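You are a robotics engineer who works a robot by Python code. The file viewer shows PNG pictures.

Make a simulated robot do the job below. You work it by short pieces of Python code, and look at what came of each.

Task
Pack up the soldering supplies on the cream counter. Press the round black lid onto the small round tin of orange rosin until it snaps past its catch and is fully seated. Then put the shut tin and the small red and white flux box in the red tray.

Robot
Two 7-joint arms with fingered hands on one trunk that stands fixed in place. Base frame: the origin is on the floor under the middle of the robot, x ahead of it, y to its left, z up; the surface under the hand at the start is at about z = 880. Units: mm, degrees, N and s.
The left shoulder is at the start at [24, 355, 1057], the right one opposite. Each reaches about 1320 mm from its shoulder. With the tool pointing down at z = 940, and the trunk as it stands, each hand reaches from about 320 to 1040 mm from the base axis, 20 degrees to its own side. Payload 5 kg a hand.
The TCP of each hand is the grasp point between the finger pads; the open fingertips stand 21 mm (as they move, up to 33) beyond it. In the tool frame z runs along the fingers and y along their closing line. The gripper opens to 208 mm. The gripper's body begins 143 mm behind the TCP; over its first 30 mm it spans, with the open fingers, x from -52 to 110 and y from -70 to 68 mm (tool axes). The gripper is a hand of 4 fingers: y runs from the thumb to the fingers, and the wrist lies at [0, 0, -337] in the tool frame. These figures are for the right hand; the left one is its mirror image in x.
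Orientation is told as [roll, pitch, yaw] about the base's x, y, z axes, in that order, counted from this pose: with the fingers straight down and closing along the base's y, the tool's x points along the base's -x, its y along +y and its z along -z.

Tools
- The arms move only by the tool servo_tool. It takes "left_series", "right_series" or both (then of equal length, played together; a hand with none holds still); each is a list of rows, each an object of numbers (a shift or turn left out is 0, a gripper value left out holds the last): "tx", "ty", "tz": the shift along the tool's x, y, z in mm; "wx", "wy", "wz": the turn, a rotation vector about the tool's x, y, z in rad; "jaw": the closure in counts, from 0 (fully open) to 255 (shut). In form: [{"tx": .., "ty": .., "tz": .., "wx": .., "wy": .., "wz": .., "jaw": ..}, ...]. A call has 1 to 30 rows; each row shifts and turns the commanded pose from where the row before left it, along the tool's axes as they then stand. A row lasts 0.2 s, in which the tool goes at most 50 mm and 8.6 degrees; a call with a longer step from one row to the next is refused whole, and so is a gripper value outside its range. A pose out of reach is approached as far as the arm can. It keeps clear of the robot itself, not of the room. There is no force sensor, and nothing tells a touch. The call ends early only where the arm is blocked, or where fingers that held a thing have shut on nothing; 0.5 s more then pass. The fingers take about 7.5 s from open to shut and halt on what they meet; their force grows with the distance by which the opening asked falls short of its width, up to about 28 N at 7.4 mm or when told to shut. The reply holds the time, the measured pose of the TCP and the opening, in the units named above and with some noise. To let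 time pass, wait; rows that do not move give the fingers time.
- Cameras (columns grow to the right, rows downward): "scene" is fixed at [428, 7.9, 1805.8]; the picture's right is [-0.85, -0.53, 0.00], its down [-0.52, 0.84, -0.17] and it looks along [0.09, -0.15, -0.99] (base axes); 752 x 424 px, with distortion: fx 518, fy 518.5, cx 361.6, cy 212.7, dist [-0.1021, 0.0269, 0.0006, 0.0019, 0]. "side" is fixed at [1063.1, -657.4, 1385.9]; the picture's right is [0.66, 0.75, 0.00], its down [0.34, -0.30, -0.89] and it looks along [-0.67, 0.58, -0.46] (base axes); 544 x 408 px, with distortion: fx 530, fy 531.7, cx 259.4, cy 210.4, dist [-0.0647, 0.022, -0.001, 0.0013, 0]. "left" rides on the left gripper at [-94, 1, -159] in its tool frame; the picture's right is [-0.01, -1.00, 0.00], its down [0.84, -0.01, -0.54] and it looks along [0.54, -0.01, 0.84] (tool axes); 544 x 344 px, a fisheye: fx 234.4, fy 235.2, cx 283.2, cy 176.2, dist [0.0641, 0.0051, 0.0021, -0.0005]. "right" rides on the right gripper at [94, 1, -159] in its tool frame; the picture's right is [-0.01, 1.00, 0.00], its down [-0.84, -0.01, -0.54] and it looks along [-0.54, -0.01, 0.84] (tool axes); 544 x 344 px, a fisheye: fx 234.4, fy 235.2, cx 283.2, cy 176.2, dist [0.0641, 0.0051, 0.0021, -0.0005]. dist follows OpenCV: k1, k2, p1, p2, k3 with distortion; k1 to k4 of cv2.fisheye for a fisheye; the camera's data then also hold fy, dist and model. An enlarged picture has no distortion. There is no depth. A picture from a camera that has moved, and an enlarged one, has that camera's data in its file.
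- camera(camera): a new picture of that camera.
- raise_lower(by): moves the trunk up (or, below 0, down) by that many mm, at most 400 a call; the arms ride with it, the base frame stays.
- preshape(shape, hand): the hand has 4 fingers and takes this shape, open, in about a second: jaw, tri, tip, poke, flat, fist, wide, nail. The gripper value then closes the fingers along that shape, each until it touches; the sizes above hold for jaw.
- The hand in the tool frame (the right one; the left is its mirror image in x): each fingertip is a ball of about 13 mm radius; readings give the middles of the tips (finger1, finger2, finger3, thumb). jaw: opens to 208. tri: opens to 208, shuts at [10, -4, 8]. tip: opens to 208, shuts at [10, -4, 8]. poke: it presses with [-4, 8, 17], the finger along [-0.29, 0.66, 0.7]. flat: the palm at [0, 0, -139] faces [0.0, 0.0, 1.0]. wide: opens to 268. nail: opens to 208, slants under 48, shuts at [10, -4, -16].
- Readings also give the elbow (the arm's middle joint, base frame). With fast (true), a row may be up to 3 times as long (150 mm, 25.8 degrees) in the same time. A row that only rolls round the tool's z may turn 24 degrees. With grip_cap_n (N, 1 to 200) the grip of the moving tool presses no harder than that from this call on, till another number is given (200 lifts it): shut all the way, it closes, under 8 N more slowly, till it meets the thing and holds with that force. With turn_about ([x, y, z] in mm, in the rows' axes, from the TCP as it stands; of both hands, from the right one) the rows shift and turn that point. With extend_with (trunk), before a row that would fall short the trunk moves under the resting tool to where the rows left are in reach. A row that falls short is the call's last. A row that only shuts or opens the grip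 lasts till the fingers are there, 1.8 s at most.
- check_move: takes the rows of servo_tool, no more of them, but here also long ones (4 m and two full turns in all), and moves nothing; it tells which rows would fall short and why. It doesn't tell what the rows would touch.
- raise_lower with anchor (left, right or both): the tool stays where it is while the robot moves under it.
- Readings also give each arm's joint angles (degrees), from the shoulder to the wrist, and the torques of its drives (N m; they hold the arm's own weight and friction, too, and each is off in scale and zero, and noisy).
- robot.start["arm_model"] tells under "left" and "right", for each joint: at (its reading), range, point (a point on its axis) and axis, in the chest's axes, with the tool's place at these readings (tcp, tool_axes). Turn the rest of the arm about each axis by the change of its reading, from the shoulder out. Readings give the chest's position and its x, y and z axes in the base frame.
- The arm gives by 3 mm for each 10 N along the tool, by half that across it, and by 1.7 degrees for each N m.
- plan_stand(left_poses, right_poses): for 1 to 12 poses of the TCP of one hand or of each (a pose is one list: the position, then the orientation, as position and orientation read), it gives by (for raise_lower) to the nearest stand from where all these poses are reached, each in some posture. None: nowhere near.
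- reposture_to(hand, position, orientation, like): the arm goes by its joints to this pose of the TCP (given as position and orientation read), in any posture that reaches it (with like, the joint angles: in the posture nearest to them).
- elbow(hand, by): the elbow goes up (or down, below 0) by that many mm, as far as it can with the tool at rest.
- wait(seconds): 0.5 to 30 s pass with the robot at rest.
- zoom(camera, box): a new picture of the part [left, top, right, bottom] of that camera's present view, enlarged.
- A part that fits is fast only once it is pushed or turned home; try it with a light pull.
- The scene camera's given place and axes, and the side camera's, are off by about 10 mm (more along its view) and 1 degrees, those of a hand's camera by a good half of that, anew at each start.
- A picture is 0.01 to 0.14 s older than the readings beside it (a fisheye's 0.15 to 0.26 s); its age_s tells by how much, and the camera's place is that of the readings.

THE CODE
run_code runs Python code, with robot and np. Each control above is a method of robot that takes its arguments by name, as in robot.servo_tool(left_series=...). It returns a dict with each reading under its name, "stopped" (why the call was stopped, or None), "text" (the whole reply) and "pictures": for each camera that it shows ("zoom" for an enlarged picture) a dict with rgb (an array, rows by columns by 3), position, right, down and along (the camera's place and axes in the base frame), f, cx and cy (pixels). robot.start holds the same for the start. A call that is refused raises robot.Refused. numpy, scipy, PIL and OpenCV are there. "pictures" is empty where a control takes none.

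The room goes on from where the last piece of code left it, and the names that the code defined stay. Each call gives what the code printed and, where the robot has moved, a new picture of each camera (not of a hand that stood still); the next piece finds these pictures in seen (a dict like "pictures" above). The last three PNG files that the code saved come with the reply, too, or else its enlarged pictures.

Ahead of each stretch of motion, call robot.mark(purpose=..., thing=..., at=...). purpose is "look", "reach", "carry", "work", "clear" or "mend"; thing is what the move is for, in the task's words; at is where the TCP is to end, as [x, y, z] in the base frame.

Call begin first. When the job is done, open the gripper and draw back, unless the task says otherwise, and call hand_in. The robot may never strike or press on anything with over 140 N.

Request:
begin()

```text
The code runs in /workdir/runs/start0.
time_s: 0.0
left_position: [672.0, 66.3, 1173.0]
left_orientation: [-0.1, -0.1, -11.7]
left_finger_gap: 207.7
left_shape: jaw
left_fingertips: [[-29.4, 116.9, 7.8], [29.8, 116.6, 8.7], [28.8, -116.7, 8.7], [-29.3, -116.6, 7.9]]
left_joint angles: [118.4, 13.0, -77.4, 70.9, -68.7, 115.2, -35.9]
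left_joint torques: [56.1, 3.78, 21.49, -7.27, 0.28, 1.14, -0.19]
left_elbow: [465.3, 435.2, 1296.1]
right_position: [576.0, -352.1, 1153.7]
right_orientation: [0.0, -0.1, -11.8]
right_finger_gap: 208.0
right_shape: jaw
right_fingertips: [[28.8, 115.7, 8.7], [-28.9, 116.6, 9.1], [-28.5, -116.4, 8.7], [28.5, -117.5, 7.8]]
right_joint angles: [-16.7, 146.7, 39.2, 97.6, -36.7, 89.3, 138.4]
right_joint torques: [36.98, 14.64, 16.04, -21.74, 0.03, 0.15, -0.04]
right_elbow: [183.4, -615.9, 1468.7]
trunk travel left (down, up): [-435.0, 186.0]
chest position: [4.3, 0.3, 1056.4]
chest axes: [[0.9999, 0.0, -0.0157], [0.0, 1.0, 0.0], [0.0157, 0.0, 0.9999]]
at 0 s; pictures: scene, right, left, side
```

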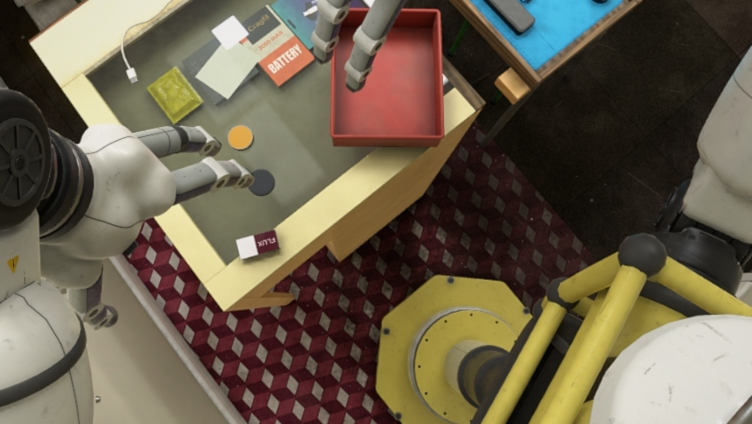

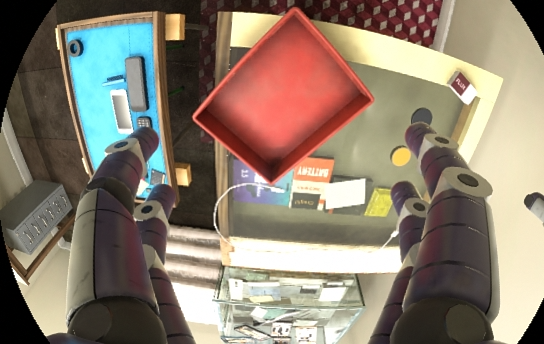

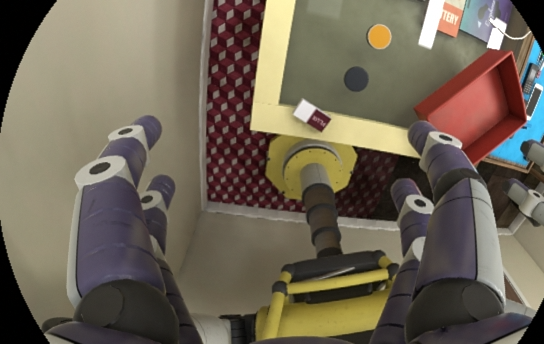

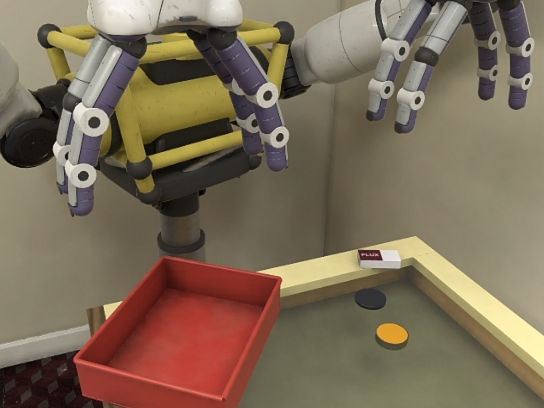

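```python
import cv2, json
from PIL import Image
print({k:v for k,v in robot.start.items() if k not in('pictures','text')})
P0=robot.start['pictures']
for k,v in P0.items(): print(k,{a:b for a,b in v.items() if a!='rgb'})
zs=robot.zoom(camera='scene',box=[200,110,320,210])['pictures']['zoom']
zd=robot.zoom(camera='side',box=[330,270,440,360])['pictures']['zoom']
zl=robot.zoom(camera='left',box=[320,10,420,110])['pictures']['zoom']
for v in (zs,zd,zl): print(v['rgb'].shape,{a:b for a,b in v.items() if a!='rgb'})
```

```text
{'stopped': None, 'time_s': 0.0, 'left_position': [672.0, 66.3, 1173.0], 'left_orientation': [-0.1, -0.1, -11.7], 'left_finger_gap': 207.7, 'left_shape': 'jaw', 'left_fingertips': [[-29.4, 116.9, 7.8], [29.8, 116.6, 8.7], [28.8, -116.7, 8.7], [-29.3, -116.6, 7.9]], 'left_joint angles': [118.4, 13.0, -77.4, 70.9, -68.7, 115.2, -35.9], 'left_joint torques': [56.1, 3.78, 21.49, -7.27, 0.28, 1.14, -0.19], 'left_elbow': [465.3, 435.2, 1296.1], 'right_position': [576.0, -352.1, 1153.7], 'right_orientation': [0.0, -0.1, -11.8], 'right_finger_gap': 208.0, 'right_shape': 'jaw', 'right_fingertips': [[28.8, 115.7, 8.7], [-28.9, 116.6, 9.1], [-28.5, -116.4, 8.7], [28.5, -117.5, 7.8]], 'right_joint angles': [-16.7, 146.7, 39.2, 97.6, -36.7, 89.3, 138.4], 'right_joint torques': [36.98, 14.64, 16.04, -21.74, 0.03, 0.15, -0.04], 'right_elbow': [183.4, -615.9, 1468.7], 'trunk travel left (down, up)': [-435.0, 186.0], 'chest position': [4.3, 0.3, 1056.4], 'chest axes': [[0.9999, 0.0, -0.0157], [0.0, 1.0, 0.0], [0.0157, 0.0, 0.9999]], 'arm_model': {'left': {'at': [118.38, 12.99, -77.4, 70.95, -68.7, 115.16, -35.92], 'range': [[-66.0, 170.0], [-23.0, 147.0], [-147.0, 147.0], [2.0, 144.0], [-164.0, 164.0], [-115.0, 115.0], [-172.0, 172.0]], 'point': [[20.0, 268.6, 0.0], [20.0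, 355.3, 0.0], [151.1, 389.7, 70.8], [460.3, 434.5, 247.0], [544.1, 329.6, 324.6], [660.6, 65.6, 462.5], [661.5, 65.6, 407.5]], 'axis': [[0.0, -1.0, 0.0], [-0.4753, 0.0, 0.8798], [-0.8573, -0.2247, -0.4631], [0.5069, -0.2125, -0.8354], [-0.3643, 0.8255, -0.431], [0.912, 0.4099, 0.0143], [-0.0157, 0.0001, 0.9999]], 'slides': [False, False, False, False, False, False, False], 'tcp': [665.9, 65.5, 125.3], 'tool_axes': [[-0.979, 0.2031, -0.0154], [0.2031, 0.9791, 0.0031], [0.0157, -0.0001, -0.9999]]}, 'right': {'at': [-16.73, 146.68, 39.19, 97.62, -36.69, 89.35, 138.37], 'range': [[-66.0, 170.0], [-23.0, 147.0], [-147.0, 147.0], [2.0, 144.0], [-164.0, 164.0], [-115.0, 115.0], [-172.0, 172.0]], 'point': [[20.0, -268.6, 0.0], [20.0, -355.3, 0.0], [56.8, -439.3, 122.3], [173.9, -615.7, 411.8], [307.8, -543.6, 442.2], [564.6, -352.9, 442.9], [565.5, -352.9, 387.9]], 'axis': [[0.0, -1.0, 0.0], [-0.9577, 0.0, 0.2879], [0.2406, -0.5494, 0.8002], [-0.4826, 0.6476, 0.5897], [0.8029, 0.5962, 0.0023], [-0.5961, 0.8028, -0.0098], [0.0168, 0.0003, -0.9999]], 'slides': [False, False, False, False, False, False, False], 'tcp': [570.3, -352.8, 105.8], 'tool_axes': [[-0.9788, 0.204, -0.0164], [0.204, 0.979, 0.0037], [0.0168, 0.0003, -0.9999]]}}}
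scene {'position': array([ 428. ,    7.9, 1805.8]), 'right': array([-0.8507, -0.5256,  0.    ]), 'down': array([-0.5177,  0.8381, -0.1721]), 'along': array([ 0.0904, -0.1464, -0.9851]), 'f': 518.0, 'cx': 361.6, 'cy': 212.7, 'fy': 518.5, 'dist': array([-0.1021,  0.0269,  0.0006,  0.0019,  0.    ]), 'model': 'radial', 'age_s': 0.063}
right {'position': array([ 485.4, -331.5, 1311.6]), 'right': array([2.178e-01, 9.760e-01, 3.000e-04]), 'down': array([ 0.8208, -0.1834,  0.5409]), 'along': array([ 0.528 , -0.1175, -0.8411]), 'f': 234.4, 'cx': 283.2, 'cy': 176.2, 'fy': 235.2, 'dist': array([ 0.0641,  0.0051,  0.0021, -0.0005]), 'model': 'fisheye', 'age_s': 0.184}
left {'position': array([ 763.8,   49.3, 1330.1]), 'right': array([-1.897e-01, -9.818e-01,  2.000e-04]), 'down': array([-0.8278,  0.1601,  0.5378]), 'along': array([-0.528 ,  0.1018, -0.8431]), 'f': 234.4, 'cx': 283.2, 'cy': 176.2, 'fy': 235.2, 'dist': array([ 0.0641,  0.0051,  0.0021, -0.0005]), 'model': 'fisheye', 'age_s': 0.182}
side {'position': array([1063.1, -657.4, 1385.9]), 'right': array([0.6576, 0.7533, 0.    ]), 'down': array([ 0.3449, -0.3011, -0.889 ]), 'along': array([-0.6698,  0.5847, -0.4578]), 'f': 530.0, 'cx': 259.4, 'cy': 210.4, 'fy': 531.7, 'dist': array([-0.0647,  0.022 , -0.001 ,  0.0013,  0.    ]), 'model': 'radial', 'age_s': 0.052}
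(421, 752, 3) {'position': array([ 428. ,    7.9, 1805.8]), 'right': array([-0.8507, -0.5256,  0.    ]), 'down': array([-0.5177,  0.8381, -0.1721]), 'along': array([ 0.0904, -0.1464, -0.9851]), 'f': 2145.4, 'cx': 802.2, 'cy': 431.6, 'age_s': 0.063}
(410, 544, 3) {'position': array([1063.1, -657.4, 1385.9]), 'right': array([0.6576, 0.7533, 0.    ]), 'down': array([ 0.3449, -0.3011, -0.889 ]), 'along': array([-0.6698,  0.5847, -0.4578]), 'f': 2372.9, 'cx': -295.2, 'cy': -266.7, 'age_s': 0.052}
(544, 544, 3) {'position': array([ 763.8,   49.3, 1330.1]), 'right': array([-1.897e-01, -9.818e-01,  2.000e-04]), 'down': array([-0.8278,  0.1601,  0.5378]), 'along': array([-0.528 ,  0.1018, -0.8431]), 'f': 869.0, 'cx': -126.9, 'cy': 795.4, 'age_s': 0.182}
at 0 s; pictures: 002_zoom.png, 003_zoom.png, 004_zoom.png
```

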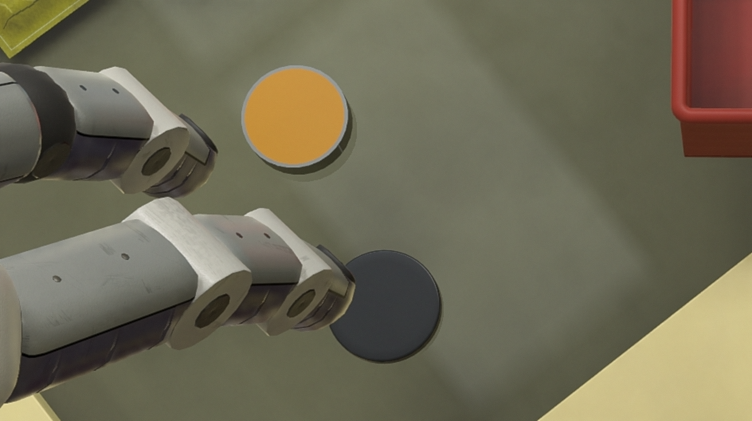

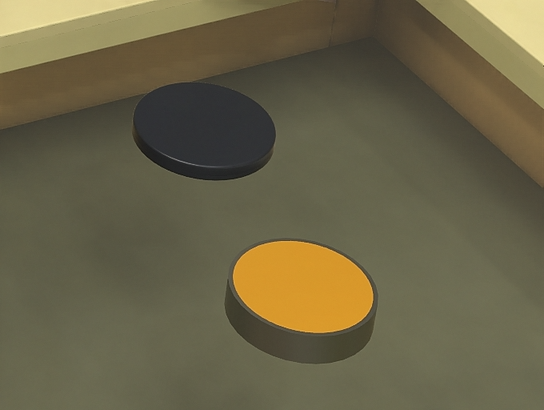

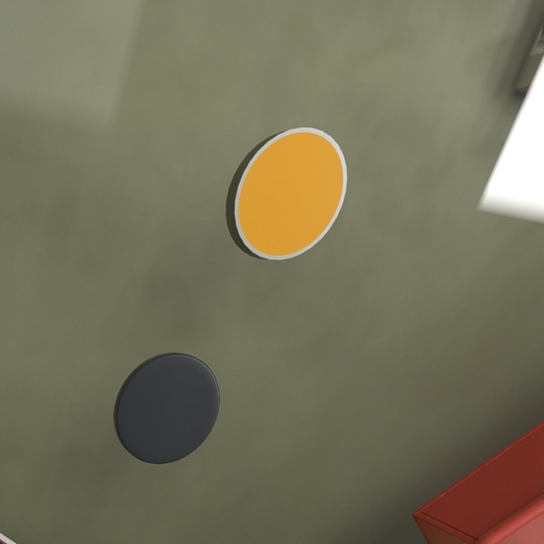

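```python
from scipy.spatial.transform import Rotation as Rot
from scipy.optimize import least_squares
def axes(c): return np.array([c['right'],c['down'],c['along']],float)
def ray(c,uv):
    K=np.array([[c['f'],0,c['cx']],[0,c.get('fy',c['f']),c['cy']],[0,0,1.]])
    p=np.array(uv,float).reshape(-1,1,2)
    if c.get('model')=='fisheye': n=cv2.fisheye.undistortPoints(p,K,np.array(c['dist']))
    elif c.get('model')=='radial': n=cv2.undistortPoints(p,K,np.array(c['dist']))
    else: n=cv2.undistortPoints(p,K,None)
    n=n.reshape(-1,2); d=np.c_[n,np.ones(len(n))]@axes(c)
    return np.squeeze(d/np.linalg.norm(d,axis=1)[:,None])
def proj(c,X):
    K=np.array([[c['f'],0,c['cx']],[0,c.get('fy',c['f']),c['cy']],[0,0,1.]])
    Y=((np.array(X,float).reshape(-1,3)-c['position'])@axes(c).T).reshape(-1,1,3)
    z=np.zeros(3)
    if c.get('model')=='fisheye': u=cv2.fisheye.projectPoints(Y,z,z,K,np.array(c['dist']))[0]
    else: u=cv2.projectPoints(Y,z,z,K,np.array(c['dist']) if c.get('model')=='radial' else None)[0]
    return np.squeeze(u)
def onz(c,uv,z):
    d=ray(c,uv); p=np.array(c['position']); 
    return p+d*((z-p[2])/d[...,2])[...,None]
def tri(obs):
    A=np.zeros((3,3));b=np.zeros(3)
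    for c,uv in obs:
        d=ray(c,uv);M=np.eye(3)-np.outer(d,d);A+=M;b+=M@c['position']
    X=np.linalg.solve(A,b)
    return X.round(1),[round(float(np.linalg.norm(np.cross(X-c['position'],ray(c,uv)))),1) for c,uv in obs]
def Z(cam,box): return robot.zoom(camera=cam,box=box)['pictures']['zoom']
def save(c,n,s=1):
    im=Image.fromarray(np.asarray(c['rgb'] if isinstance(c,dict) else c).astype(np.uint8))
    if s!=1: im=im.resize((int(im.width*s),int(im.height*s)),Image.LANCZOS)
    im.save(n)
np.set_printoptions(suppress=True,precision=2)
print(tri([(zs,(295,116)),(zd,(303,286)),(zl,(291,193))]))
print(tri([(zs,(384,305)),(zd,(205,125)),(zl,(168,408))]))
zr=Z('right',[370,90,460,180])
zb=Z('scene',[220,215,300,275]); zb2=Z('side',[345,230,425,290])
```

```text
(array([ 757. , -129.4,  898.5]), [17.4, 10.9, 11.9])
(array([680.9, -80. , 893.4]), [14.9, 11.2, 10.2])
at 0 s; pictures: 005_zoom.png, 006_zoom.png, 007_zoom.png
```

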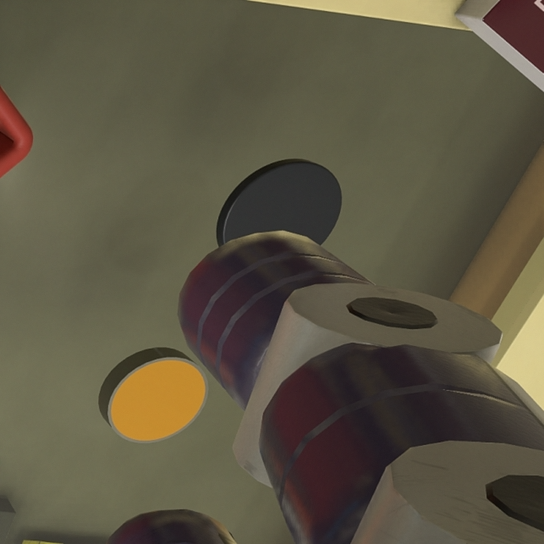

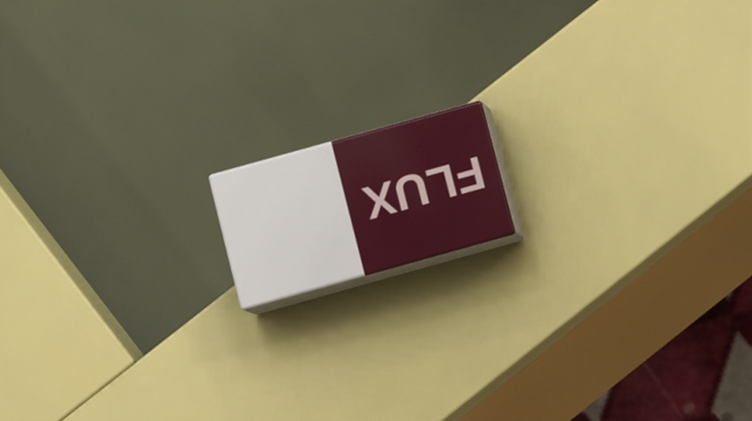

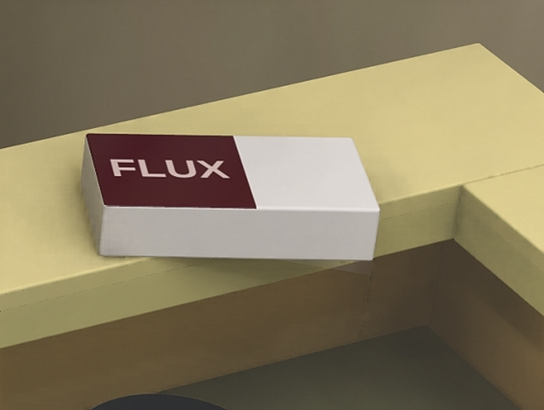

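```python
zb3=Z('left',[245,85,345,145]); zb4=Z('right',[435,55,515,125]); zf=Z('side',[350,20,544,150])
```

```text
at 0 s; pictures: 008_zoom.png, 009_zoom.png, 010_zoom.png
```

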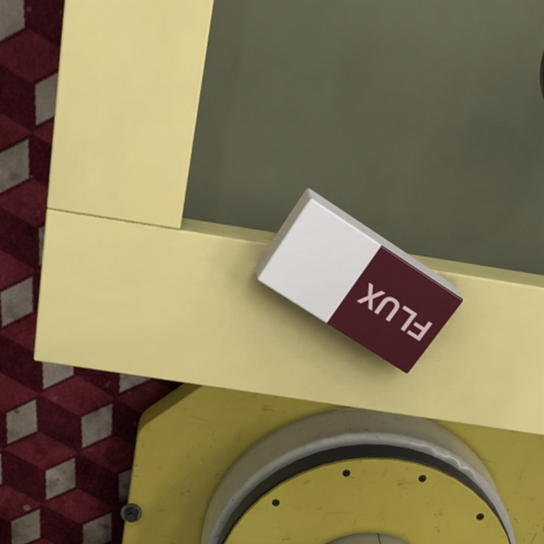

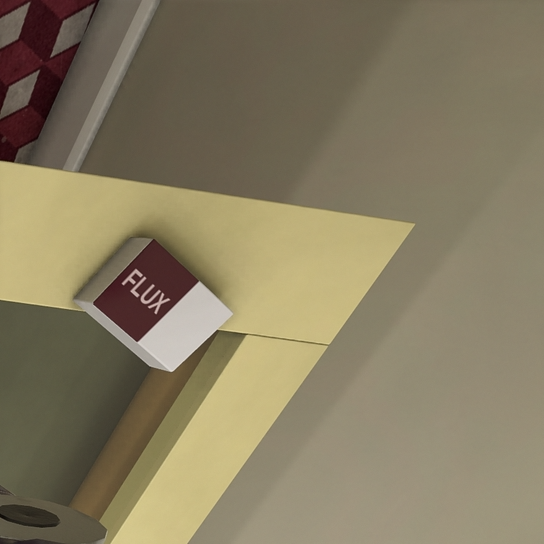

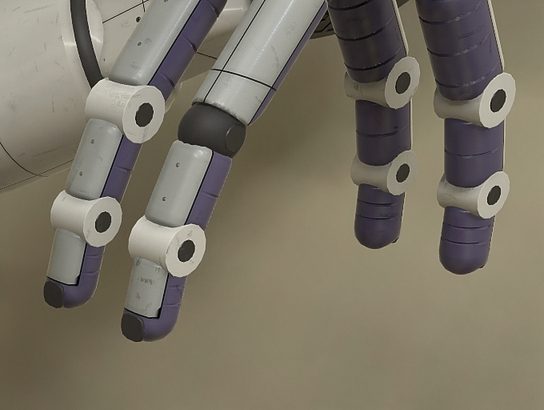

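```python
zt1=Z('scene',[300,0,500,160]); zt2=Z('side',[60,240,300,408]); zt3=Z('right',[185,0,385,195])
```

```text
at 0 s; pictures: 011_zoom.png, 012_zoom.png, 013_zoom.png
```

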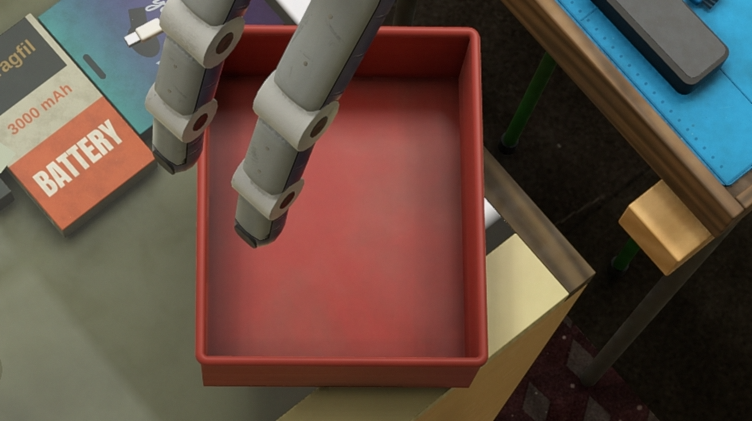

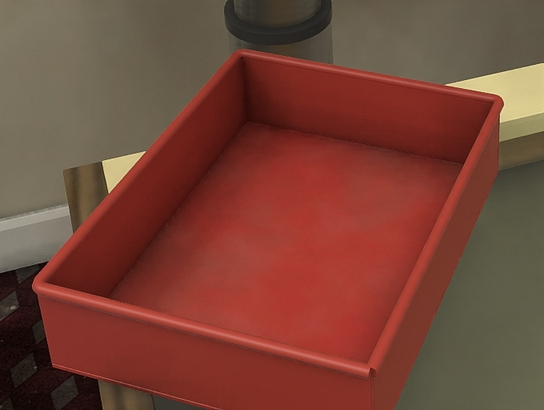

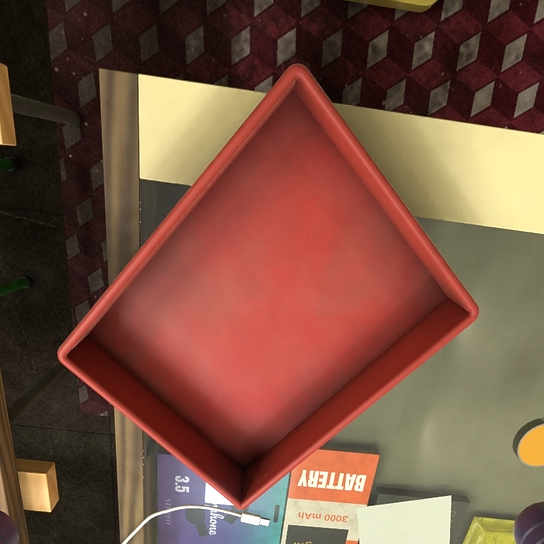

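```python
zt4=Z('left',[405,40,540,175]); zf2=Z('side',[40,90,310,230]); zf3=Z('scene',[60,270,160,340])
```

```text
at 0 s; pictures: 014_zoom.png, 015_zoom.png, 016_zoom.png
```

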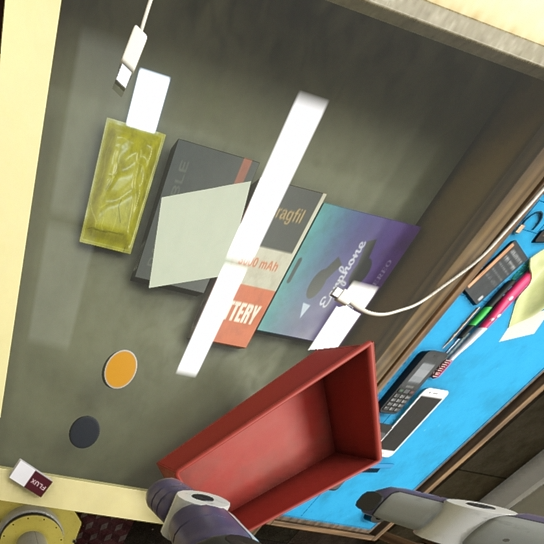

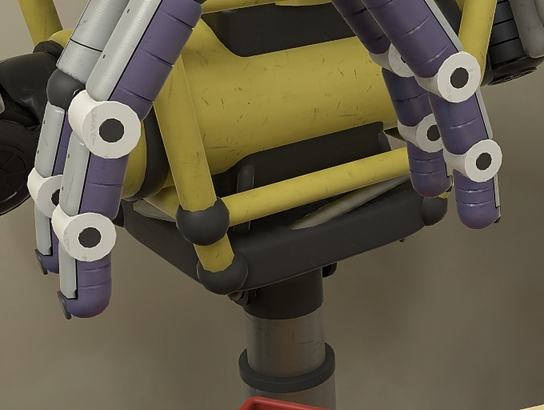

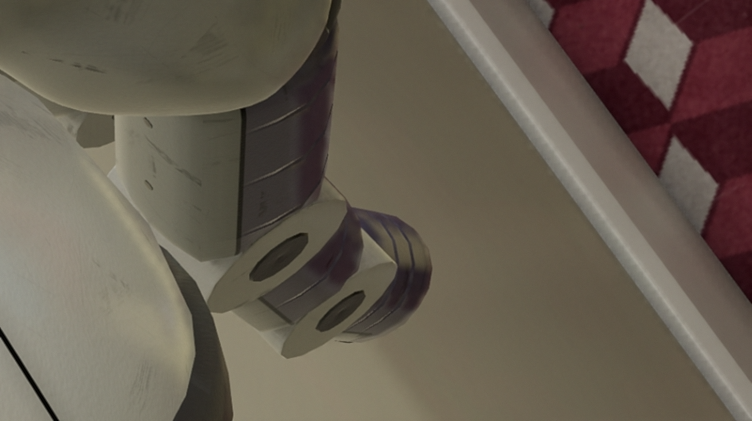

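```python
R0=np.diag([-1.,1,-1])
def Rm(o): return Rot.from_euler('xyz',o,degrees=True).as_matrix()@R0
def ori(R): return Rot.from_matrix(R@R0.T).as_euler('xyz',degrees=True)
S0=robot.start
def tips(s,h): return np.array(s[h+'_position'])+np.array(s[h+'_fingertips'])@Rm(s[h+'_orientation']).T
TL,TR=tips(S0,'left'),tips(S0,'right')
for n,c,T in [('zf',zf,TL),('zf2',zf2,TR),('zs',zs,TL),('zf3',zf3,TL),('zt1',zt1,TR),('L',P0['left'],TL),('R',P0['right'],TR),('L-r',P0['left'],TR),('R-l',P0['right'],TL)]:
    print(n,proj(c,T).round(0).tolist())
zl1=Z('left',[120,100,200,210]); zl2=Z('left',[375,105,455,215]);
zr1=Z('right',[115,110,195,220]); zr2=Z('right',[375,105,455,215]);
def ov(c,T,r=13):
    im=np.ascontiguousarray(c['rgb']).copy()
    for X in T:
        d=X-c['position'];D=np.linalg.norm(d);d/=D
        if d@c['along']<0.1: continue
        a=np.cross(d,[0.3,0.2,1]);a/=np.linalg.norm(a);b=np.cross(d,a)
        t=np.linspace(0,2*np.pi,60)
        u=proj(c,X+r*(np.outer(np.cos(t),a)+np.outer(np.sin(t),b)))
        cv2.polylines(im,[np.round(u*16).astype(np.int32)],True,(0,255,0),1,cv2.LINE_AA,4)
    return im
save(np.hstack([ov(zl1,TL),ov(zl2,TL)]),'a.png');save(np.hstack([ov(zr1,TR),ov(zr2,TR)]),'b.png');save(np.hstack([ov(zf,TL),ov(zf2,TR)]),'c.png')
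```

```text
zf [[469.0, 248.0], [381.0, 226.0], [81.0, 282.0], [159.0, 310.0]]
zf2 [[438.0, 179.0], [485.0, 208.0], [97.0, 290.0], [71.0, 249.0]]
zs [[-349.0, 759.0], [-212.0, 899.0], [354.0, 330.0], [221.0, 203.0]]
zf3 [[276.0, 118.0], [463.0, 309.0], [1236.0, -468.0], [1055.0, -641.0]]
zt1 [[285.0, 248.0], [205.0, 179.0], [497.0, -105.0], [575.0, -43.0]]
L [[143.0, 132.0], [160.0, 190.0], [406.0, 192.0], [425.0, 136.0]]
R [[422.0, 131.0], [406.0, 188.0], [161.0, 190.0], [142.0, 135.0]]
L-r [[517.0, 187.0], [536.0, 148.0], [601.0, 158.0], [586.0, 186.0]]
R-l [[606.0, 191.0], [623.0, 160.0], [562.0, 156.0], [540.0, 199.0]]
at 0 s; pictures: a.png, b.png, c.png
```

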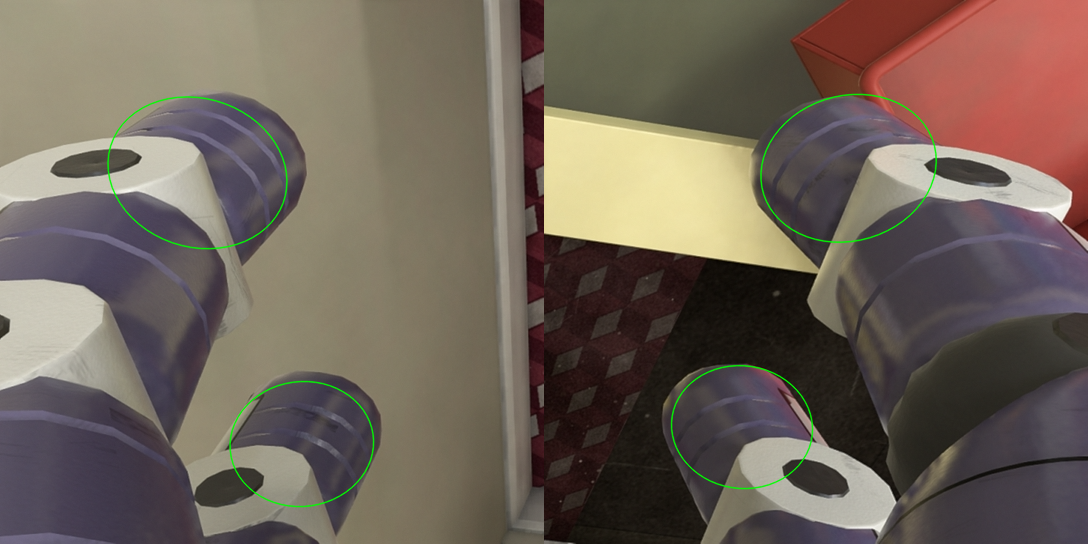

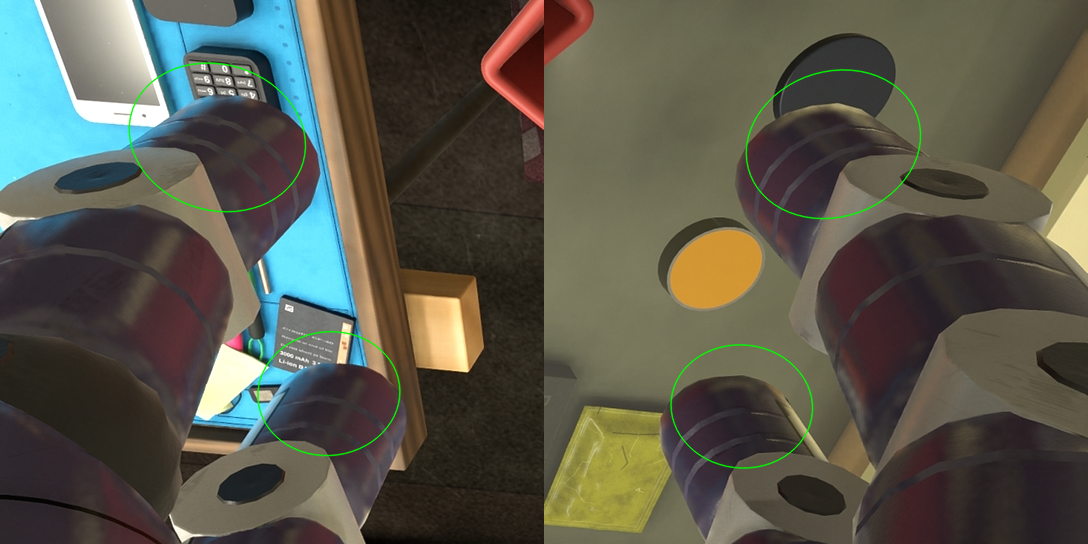

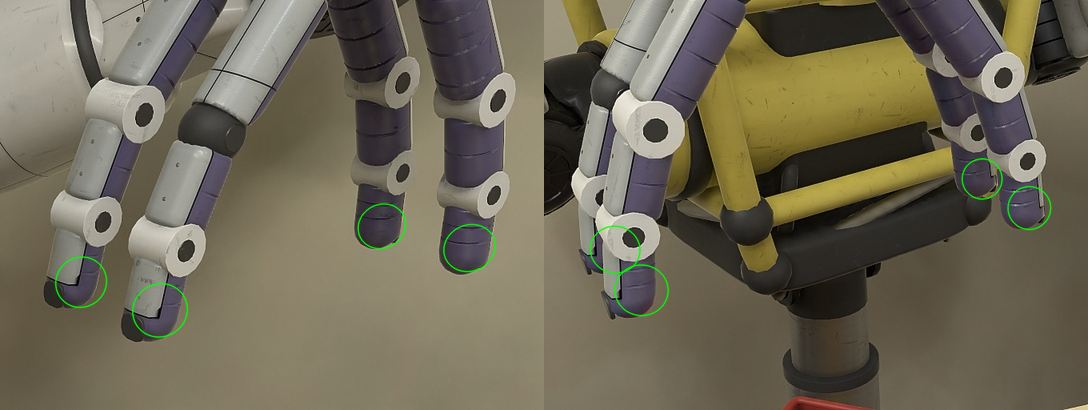

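```python
def corr(c,e):
    # e: shift(3) and rotvec(3, deg) in camera's own axes
    A=axes(c); d=dict(c)
    d['position']=np.array(c['position'])+np.array(e[:3])@A
    B=Rot.from_rotvec(np.radians(e[3:6])).as_matrix().T@A
    d['right'],d['down'],d['along']=B
    return d
nomL=np.array([[-29,116.8,8.3],[29,116.8,8.3],[29,-116.8,8.3],[-29,-116.8,8.3]]);nomR=nomL*[-1,1,1]
TLn=np.array(S0['left_position'])+nomL@Rm(S0['left_orientation']).T
TRn=np.array(S0['right_position'])+nomR@Rm(S0['right_orientation']).T
known=[('side',zf,TLn[0],(465,250)),('side',zf,TLn[1],(378,226)),('side',zf,TLn[2],(74,283)),('side',zf,TLn[3],(153,313)),
('side',zf2,TRn[0],(430,177)),('side',zf2,TRn[1],(477,207)),('side',zf2,TRn[2],(86,293)),
('scene',zs,TLn[2],(313,289)),('scene',zs,TLn[3],(174,157)),('scene',zt1,TRn[0],(259,220)),('scene',zt1,TRn[1],(178,148)),
('left',zl1,TLn[0],proj(zl1,TL[0])+[17,-2]),('left',zl1,TLn[1],proj(zl1,TL[1])+[7,-10]),('left',zl2,TLn[3],proj(zl2,TL[3])+[-8,1]),('left',zl2,TLn[2],proj(zl2,TL[2])+[-8,0]),
('right',zr1,TRn[3],proj(zr1,TR[3])+[12,33]),('right',zr1,TRn[2],proj(zr1,TR[2])+[7,31]),('right',zr2,TRn[0],proj(zr2,TR[0])+[-9,34]),('right',zr2,TRn[1],proj(zr2,TR[1])+[-10,32])]
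pts={'tin':[('scene',zs,(295,116)),('side',zd,(303,286)),('left',zl,(291,193.5)),('right',zr,(158,400))],
'lid':[('scene',zs,(384,305)),('side',zd,(205,125)),('left',zl,(168,408))],
'bA':[('scene',zb,(209,176)),('side',zb2,(379,210)),('left',zb3,(311,197)),('right',zb4,(172,371))],
'bB':[('scene',zb,(481,101)),('side',zb2,(104,205)),('left',zb3,(463,300)),('right',zb4,(93,302))],
'bC':[('scene',zb,(515,233)),('side',zb2,(87,134)),('left',zb3,(409,373)),('right',zb4,(153,238))],
'bD':[('scene',zb,(241,308)),('side',zb2,(352,138)),('left',zb3,(257,277)),('right',zb4,(233,313))],
'fin':[('scene',zb,(137,361)),('side',zb2,(463,185)),('left',zb3,(181,228)),('right',zb4,(247,334))],
'fout':[('scene',P0['scene'],(222,310)),('side',zb2,(478,43)),('left',zb3,(34,359)),('right',zb4,(415,224))],
't1':[('scene',zt1,(201,359)),('side',zt2,(498,101)),('right',zt3,(473,313))],
't2':[('scene',zt1,(482,361)),('side',zt2,(241,53)),('right',zt3,(298,71))],
't3':[('scene',zt1,(474,32)),('side',zt2,(38,287)),('right',zt3,(63,355))],
't4':[('side',zt2,(373,370)),('right',zt3,(242,507)),('left',zt4,(372,344))],
'fout2':[('scene',zt1,(595,273)),('side',zt2,(63,170)),('right',zt3,(100,69))],
}
cams=['scene','side','left','right']; names=list(pts)
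X0=np.array([tri([(c,u) for _,c,u in pts[n]])[0] for n in names])
def res(x):
    E=dict(zip(cams,x[:24].reshape(4,6)));X=x[24:].reshape(-1,3);r=[]
    for k in cams:
        s=1 if k in('scene','side') else .55
        r+=list(E[k]/(s*np.array([7,7,12,.7,.7,.7])))
    def e(k,c,P,u,sg):
        cc=corr(c,E[k]);return list(np.cross(P-cc['position'],ray(cc,u))/sg)
    for k,c,P,u in known: r+=e(k,c,P,u,{'scene':1.5,'side':1.}.get(k,.6))
    for n,P in zip(names,X):
        for k,c,u in pts[n]: r+=e(k,c,P,u,1.2 if n[0]=='t' and n!='tin' or n=='fout' else .5)
    return np.array(r)
so=least_squares(res,np.r_[np.zeros(24),X0.ravel()])
E=dict(zip(cams,so.x[:24].reshape(4,6)));XP=dict(zip(names,so.x[24:].reshape(-1,3)))
print(so.cost,len(so.fun));print(E)
for n in names: print(n,XP[n])
print(np.sqrt(np.diag(np.linalg.inv(so.jac.T@so.jac)))[24:30])
```

```text
23.119583186423597 219
{'scene': array([-0.82,  1.15, 14.3 , -0.89,  1.06, -0.06]), 'side': array([ 0.78, -7.59,  5.42, -0.57,  0.36, -0.34]), 'left': array([-1.34,  0.95, -3.25,  0.03,  0.23, -0.29]), 'right': array([ 0.61, -4.84, -3.77,  0.33,  0.  ,  0.11])}
tin [ 749.58 -125.6   890.34]
lid [672.95 -76.22 884.32]
bA [650.46  33.54 895.08]
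bB [603.21 -17.36 894.93]
bC [578.2    5.62 894.86]
bD [625.49  56.84 894.99]
fin [644.26  82.38 879.24]
fout [605.59 148.66 880.34]
t1 [ 598.49 -203.76  938.37]
t2 [ 438.67 -301.16  938.89]
t3 [ 562.65 -504.07  938.27]
t4 [ 722.53 -405.55  939.8 ]
fout2 [ 402.29 -424.59  878.13]
[0.97 0.64 1.02 0.99 0.68 1.04]
at 0 s; pictures: none, as the robot has not moved
```

```python
za=Z('side',[368,316,416,356]); zc=Z('side',[348,280,394,316]); ze=Z('left',[338,60,376,98])
for n,c,k,u,z in [('tin',zs,'scene',[(242,116),(348,116),(295,65),(295,167)],890.5),('lid',zs,'scene',[(384,249),(384,361),(440,305)],884.5),('tin',zd,'side',[(228,277),(378,296)],890.5),('lid',zd,'side',[(134,118),(276,133)],884.5)]:
    p=onz(corr(c,E[k]),u,z);print(n,k,np.linalg.norm(p[0]-p[1]))
```

```text
tin scene 45.75292388326128
lid scene 49.31124297927927
tin side 46.034093050539866
lid side 48.729081868880165
at 0 s; pictures: 021_zoom.png, 022_zoom.png, 023_zoom.png
```

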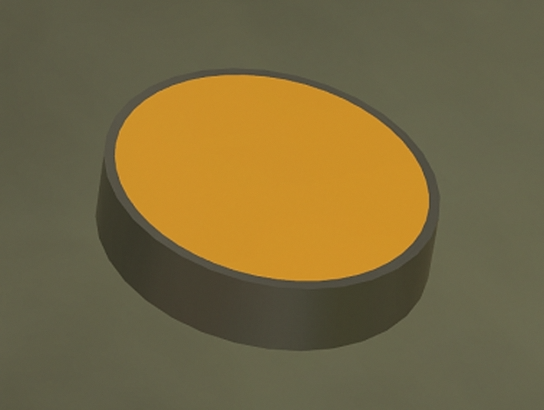

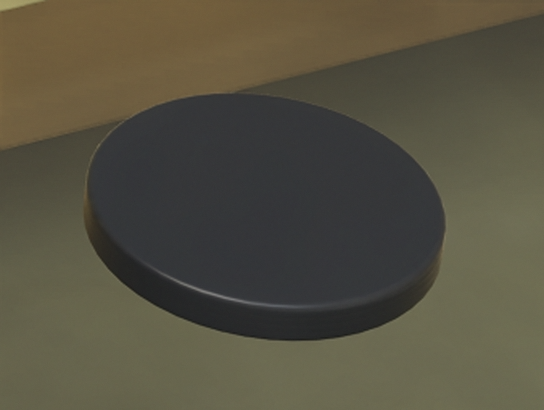

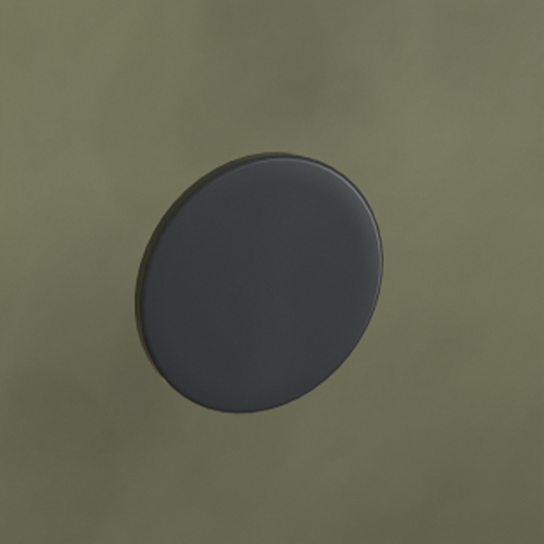

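```python
def circ(C,r,n=90,N=(0,0,1)):
    N=np.array(N,float);N/=np.linalg.norm(N);a=np.cross([0,1,0],N);a/=np.linalg.norm(a);b=np.cross(N,a)
    t=np.linspace(0,2*np.pi,n);return np.array(C)+r*(np.outer(np.cos(t),a)+np.outer(np.sin(t),b))
def draw(c,curves,col=(0,255,0),im=None):
    im=np.ascontiguousarray(c['rgb']).copy() if im is None else im
    for X in curves: cv2.polylines(im,[np.round(proj(c,X)*16).astype(np.int32)],False,col,1,cv2.LINE_AA,4)
    return im
def fitc(c,u,z):
    p=onz(c,u,z)[:,:2];s=np.linalg.lstsq(np.c_[2*p,np.ones(len(p))],(p**2).sum(1),rcond=None)[0]
    return s[:2],np.sqrt(s[2]+s[0]**2+s[1]**2)
ca=corr(za,E['side']);cc=corr(zc,E['side'])
print(fitc(ca,[(105,155),(235,68),(439,200),(308,289)],890.3))
for z in (878,879,880,881): print(z,fitc(ca,[(96,218),(150,304),(300,351),(400,315),(428,265)],z))
print(fitc(cc,[(87,185),(228,93),(445,222),(300,310),(360,125),(130,120)],884.6))
for z in (878,879,880,881): print(z,fitc(cc,[(84,215),(140,297),(295,340),(400,314),(440,262)],z))
for h,like in (('left',None),('right',None)):
    for yaw in (-90,-60,-30,0,30,60):
        print(h,yaw,robot.plan_stand(**{h+'_poses':[[673,-76,900,0,0,yaw],[750,-126,905,0,0,yaw],[590,-340,905,0,0,yaw]]})['text'])
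```

```text
(array([ 749.16, -125.42]), np.float64(22.941094779040256))
878 (array([ 748.36, -124.42]), np.float64(22.85820570596241))
879 (array([ 748.96, -125.45]), np.float64(22.813575168464016))
880 (array([ 749.57, -126.48]), np.float64(22.768944630937025))
881 (array([ 750.17, -127.51]), np.float64(22.72431409345475))
(array([672.51, -76.22]), np.float64(24.39263332647082))
878 (array([671.33, -74.63]), np.float64(24.506137617191744))
879 (array([672.08, -75.76]), np.float64(24.45828950048624))
880 (array([672.84, -76.89]), np.float64(24.410441383806525))
881 (array([673.59, -78.01]), np.float64(24.3625932671186))
left -90 by: None
left -60 by: None
left -30 by: None
left 0 by: None
left 30 by: None
left 60 by: None
right -90 by: -100.0
right -60 by: -100.0
right -30 by: -100.0
right 0 by: -100.0
right 30 by: -100.0
right 60 by: -100.0
at 0 s; pictures: scene, side
```

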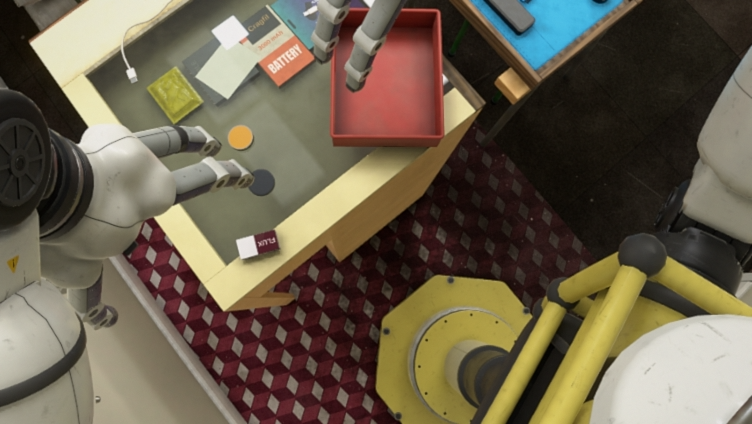

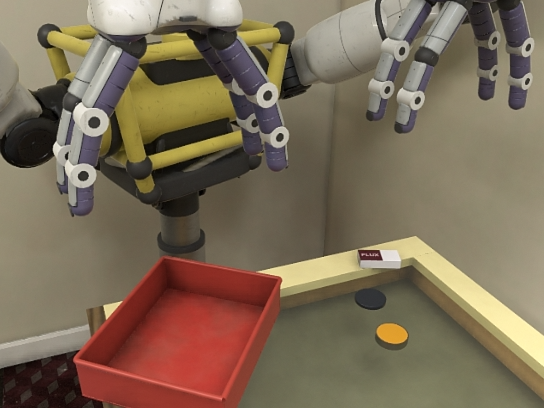

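```python
q1=Z('side',[55,160,115,222]); q2=Z('side',[355,75,435,140]); q3=Z('left',[495,165,544,225])
print('wall',onz(corr(P0['left'],E['left']),[(208,200),(206,130),(212,40)],0))
print('wall',onz(corr(P0['scene'],E['scene']),[(130,265),(245,420)],0))
for nm,p in (('lid',[673,-76,900]),('tin',[750,-126,895]),('box',[614,20,900]),('tray',[575,-300,905]),('trayhi',[575,-300,1000])):
    print(nm,[(h,[robot.plan_stand(**{h+'_poses':[p+[0,0,y]]})['by'] for y in (-45,0,45)]) for h in ('left','right')])
```

```text
wall [[-173.42  794.17    0.  ]
 [ 351.16  614.22    0.  ]
 [ 851.39  422.8     0.  ]]
wall [[1142.81  331.76    0.  ]
 [ 515.19  551.33    0.  ]]
lid [('left', [100.0, 100.0, 100.0]), ('right', [-100.0, -100.0, -100.0])]
tin [('left', [100.0, 100.0, 100.0]), ('right', [0.0, 0.0, 0.0])]
box [('left', [0.0, 0.0, 0.0]), ('right', [-200.0, -200.0, -200.0])]
tray [('left', [None, None, None]), ('right', [0.0, 0.0, 0.0])]
trayhi [('left', [None, None, None]), ('right', [0.0, 0.0, 0.0])]
at 0 s; pictures: scene, side, 037_zoom.png, 038_zoom.png, 039_zoom.png
```

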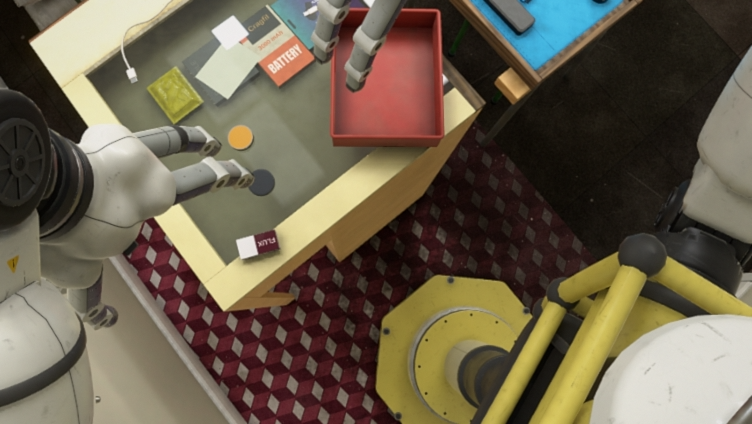

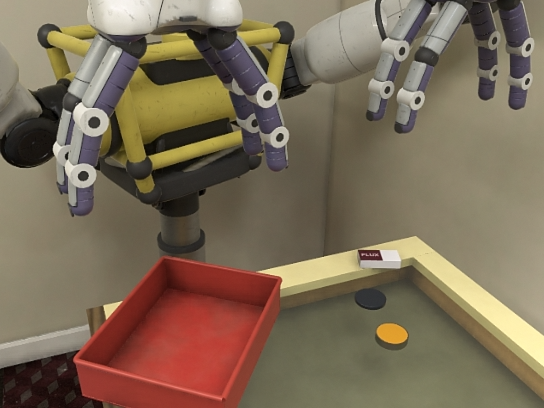

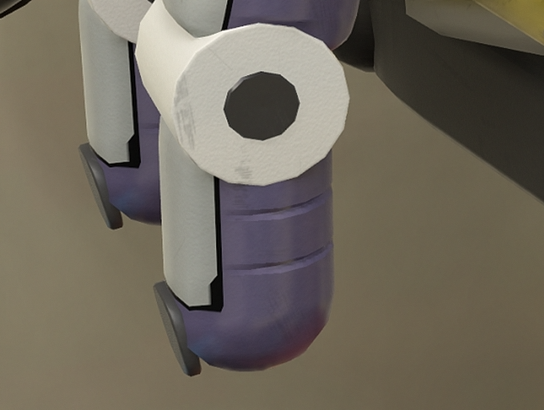

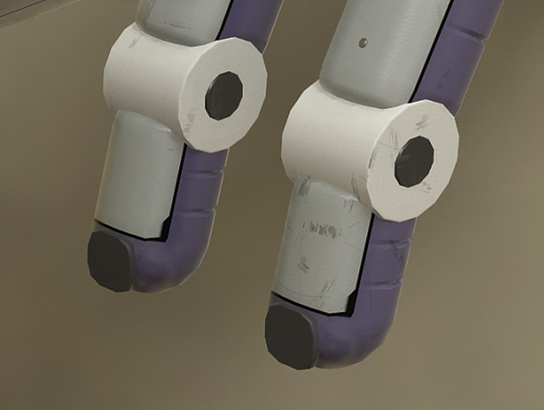

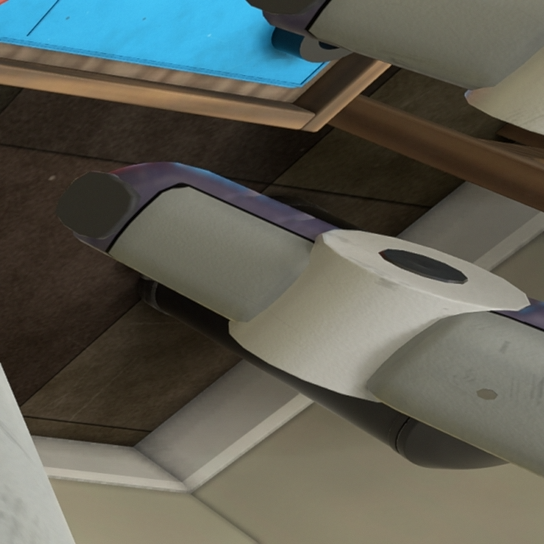

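```python
def rows_from(p,R,poses,jaws=None):
    out=[]
    for i,(q,Q) in enumerate(poses):
        t=R.T@(np.array(q)-p);w=Rot.from_matrix(R.T@Q).as_rotvec()
        r=dict(zip(('tx','ty','tz','wx','wy','wz'),map(float,np.r_[t,w])))
        if jaws is not None and jaws[i] is not None: r['jaw']=float(jaws[i])
        out.append(r);p,R=np.array(q,float),Q
    return out
CUR={h:(np.array(S0[h+'_position']),Rm(S0[h+'_orientation'])) for h in('left','right')}
def chk(**kw):
    a={h+'_series':rows_from(*CUR[h],[(p[:3],Rm(p[3:])) for p in v]) for h,v in kw.items()}
    r=robot.check_move(**a);print(kw,'\n  ',r['text']);return r
chk(right=[[673,-76,1100,0,0,-59]],left=[[850,170,1173,0,0,40]])
chk(right=[[673,-76,950,0,0,-59]],left=[[850,170,1173,0,0,40]])
chk(right=[[700,-200,1100,0,0,-30]])
chk(left=[[850,170,1173,0,0,40]])
chk(left=[[560,300,1173,0,0,0]])
AM=S0['arm_model']
def fk(h,q,chest=None):
    m=AM[h];T=np.eye(4);P=[]
    for i in range(7):
        a=np.array(m['axis'][i]);p=np.array(m['point'][i]);P.append(T[:3,:3]@p+T[:3,3])
        Rr=Rot.from_rotvec(a/np.linalg.norm(a)*np.radians(q[i]-m['at'][i])).as_matrix()
        M=np.eye(4);M[:3,:3]=Rr;M[:3,3]=p-Rr@p;T=T@M
    C=np.array(S0['chest axes']).T;c=np.array(S0['chest position'] if chest is None else chest)
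    return c+C@(T[:3,:3]@m['tcp']+T[:3,3]),C@T[:3,:3]@np.array(m['tool_axes']).T,c+np.array(P)@C.T
print(fk('right',S0['right_joint angles']))
```

```text
{'right': [[673, -76, 1100, 0, 0, -59]], 'left': [[850, 170, 1173, 0, 0, 40]]} 
   right hand would fall short: row 1 (row 1: joint 2, 7 at its end (1 is at the shoulder); short by 187.0 mm and 30.0 degrees; another posture of the arm reaches the last pose; with extend_with the robot looks for a place from which the rows are in reach)
left fingertips at the last pose, as now bent (base frame): [[797.0, 277.0, 1164.0], [752.0, 240.0, 1164.0], [903.0, 61.0, 1164.0], [947.0, 98.0, 1164.0]]
right fingertips at the last pose, as now bent (base frame): [[757.0, 8.0, 1091.0], [787.0, -42.0, 1091.0], [588.0, -161.0, 1091.0], [557.0, -112.0, 1092.0]]
{'right': [[673, -76, 950, 0, 0, -59]], 'left': [[850, 170, 1173, 0, 0, 40]]} 
   right hand would fall short: row 1 (row 1: joint 2, 7 at its end (1 is at the shoulder); short by 220.0 mm and 30.0 degrees; the last pose is in reach with the trunk moved by -50.0 mm; with extend_with the robot looks for a place from which the rows are in reach)
left fingertips at the last pose, as now bent (base frame): [[797.0, 277.0, 1164.0], [752.0, 240.0, 1164.0], [903.0, 61.0, 1164.0], [947.0, 98.0, 1164.0]]
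right fingertips at the last pose, as now bent (base frame): [[757.0, 8.0, 941.0], [787.0, -42.0, 941.0], [588.0, -161.0, 941.0], [557.0, -112.0, 942.0]]
{'right': [[700, -200, 1100, 0, 0, -30]]} 
   right hand would fall short: row 1 (row 1: joint 2, 7 at its end (1 is at the shoulder); short by 58.0 mm and 5.0 degrees; another posture of the arm reaches the last pose; with extend_with the robot looks for a place from which the rows are in reach)
right fingertips at the last pose, as now bent (base frame): [[733.0, -86.0, 1091.0], [783.0, -115.0, 1091.0], [667.0, -316.0, 1091.0], [616.0, -287.0, 1092.0]]
{'left': [[850, 170, 1173, 0, 0, 40]]} 
   every row is in reach
left fingertips at the last pose, as now bent (base frame): [[797.0, 277.0, 1164.0], [752.0, 240.0, 1164.0], [903.0, 61.0, 1164.0], [947.0, 98.0, 1164.0]]
{'left': [[560, 300, 1173, 0, 0, 0]]} 
   every row is in reach
left fingertips at the last pose, as now bent (base frame): [[589.0, 416.0, 1165.0], [531.0, 416.0, 1165.0], [531.0, 182.0, 1164.0], [589.0, 182.0, 1164.0]]
(array([ 576.54, -352.24, 1153.71]), array([[-0.98,  0.2 ,  0.  ],
       [ 0.2 ,  0.98,  0.  ],
       [-0.  ,  0.  , -1.  ]]), array([[  24.3 , -268.3 , 1056.09],
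       [  24.3 , -355.  , 1056.09],
       [  62.96, -438.96, 1177.84],
       [ 184.46, -615.24, 1465.6 ],
       [ 318.8 , -543.13, 1494.  ],
       [ 575.58, -352.43, 1490.86],
       [ 575.7 , -352.41, 1435.86]]))
at 0 s; pictures: scene, side
```

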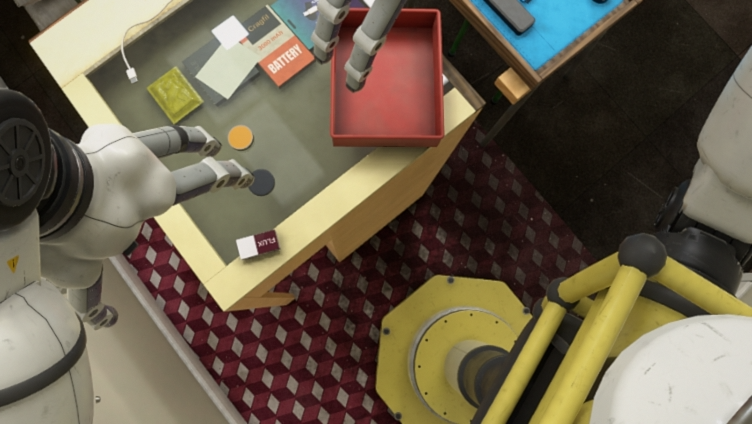

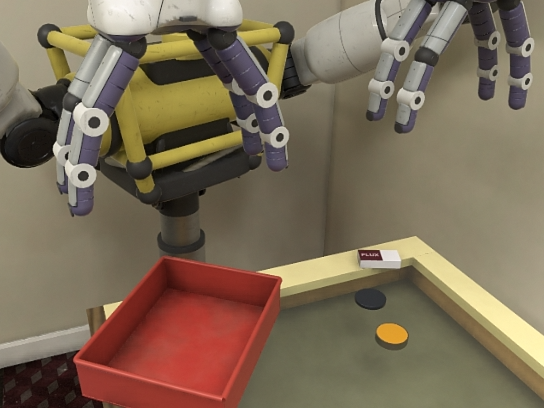

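```python
def ik(h,pose,dz,q0,w=0.002):
    lo,hi=np.array(AM[h]['range']).T;ch=np.array(S0['chest position'])+[0,0,dz];Q=Rm(pose[3:])
    mid=(lo+hi)/2;half=(hi-lo)/2
    def f(q):
        p,R,_=fk(h,q,ch);return np.r_[p-pose[:3],300*Rot.from_matrix(R@Q.T).as_rotvec(),((q-mid)/half)**5*1.0]
    s=least_squares(f,np.clip(q0,lo+.1,hi-.1),bounds=(lo,hi),max_nfev=60)
    return s.x,np.linalg.norm(s.fun[:6]),fk(h,s.x,ch)[2][3]
rng=np.random.default_rng(0)
import time
t=time.time()
for pose,dz in (([673,-76,1130,0,0,-45],0),([673,-76,885,0,0,-45],-220),([614,20,900,0,0,47],-220)):
    print(pose,dz);got=set()
    for q0 in ([120,20,60,70,60,100,0],[120,20,60,70,-120,-100,0],[120,20,-60,70,60,100,0],[120,20,-120,70,-60,100,0],[120,20,120,70,60,100,0],[-17,146,39,97,-37,89,138],[120,20,-120,70,120,-100,0]):
        q,e,el=ik('right',np.array(pose,float),dz,np.array(q0,float))
        print('  ',q.round(0),round(e,1),el.round(0))
print(time.time()-t)
```

```text
[673, -76, 1130, 0, 0, -45] 0
   [134. -23. 147.  36.  47. 115. 138.] 132.9 [ 393. -174. 1361.]
   [ 134.  -23.  147.   36. -133. -115.  -42.] 133.0 [ 393. -174. 1361.]
   [ 127.   16.  -97.   76.  -57.  102. -163.] 0.0 [ 428. -462. 1350.]
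   [ 153.    2. -141.   76.  -19.   83.  172.] 0.0 [ 290. -350. 1493.]
   [134. -23. 147.  36.  47. 115. 138.] 132.9 [ 393. -174. 1361.]
   [-40. 147.  64.  92. -41.  78. 172.] 143.0 [ 327. -605. 1383.]
   [ 132.   15. -105.   76.  129.  -98.   13.] 0.0 [ 405. -455. 1382.]
[673, -76, 885, 0, 0, -45] -220
   [132. -23. 147.  36.  46. 115. 139.] 140.3 [ 404. -174. 1126.]
   [ 132.  -23.  147.   36. -134. -115.  -41.] 140.3 [ 404. -174. 1126.]
   [ 126.   17.  -96.   79.  -58.  100. -162.] 0.0 [ 435. -470. 1117.]
   [ 153.    2. -142.   79.  -18.   80.  172.] 0.0 [ 291. -349. 1272.]
   [132. -23. 147.  36.  46. 115. 139.] 140.3 [ 404. -174. 1126.]
   [-41. 147.  63.  93. -41.  76. 172.] 140.9 [ 333. -605. 1157.]
   [ 131.   16. -104.   79.  128.  -96.   15.] 0.0 [ 413. -463. 1150.]
[614, 20, 900, 0, 0, 47] -220
   [122. -23. 147.   8.  55. 115.  68.] 200.4 [ 447. -174. 1059.]
   [ 150.  -23.  147.   83. -120. -103.  172.] 308.7 [ 297. -174. 1229.]
   [ 45. -23. -29. 118. 164. 115.  68.] 329.9 [ 369. -139.  527.]
   [ 136.    8. -106.   79.  -45.   92.  108.] 0.0 [ 390. -393. 1191.]
   [122. -23. 147.   8.  55. 115.  68.] 200.4 [ 447. -174. 1059.]
   [-54. 147.  90. 104. -58.  81. 117.] 136.0 [ 392. -601. 1091.]
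   [ 132.    9. -100.   79.  130.  -96.  -69.] 0.0 [ 414. -401. 1164.]
1.1010351181030273
at 0 s; pictures: none, as the robot has not moved
```

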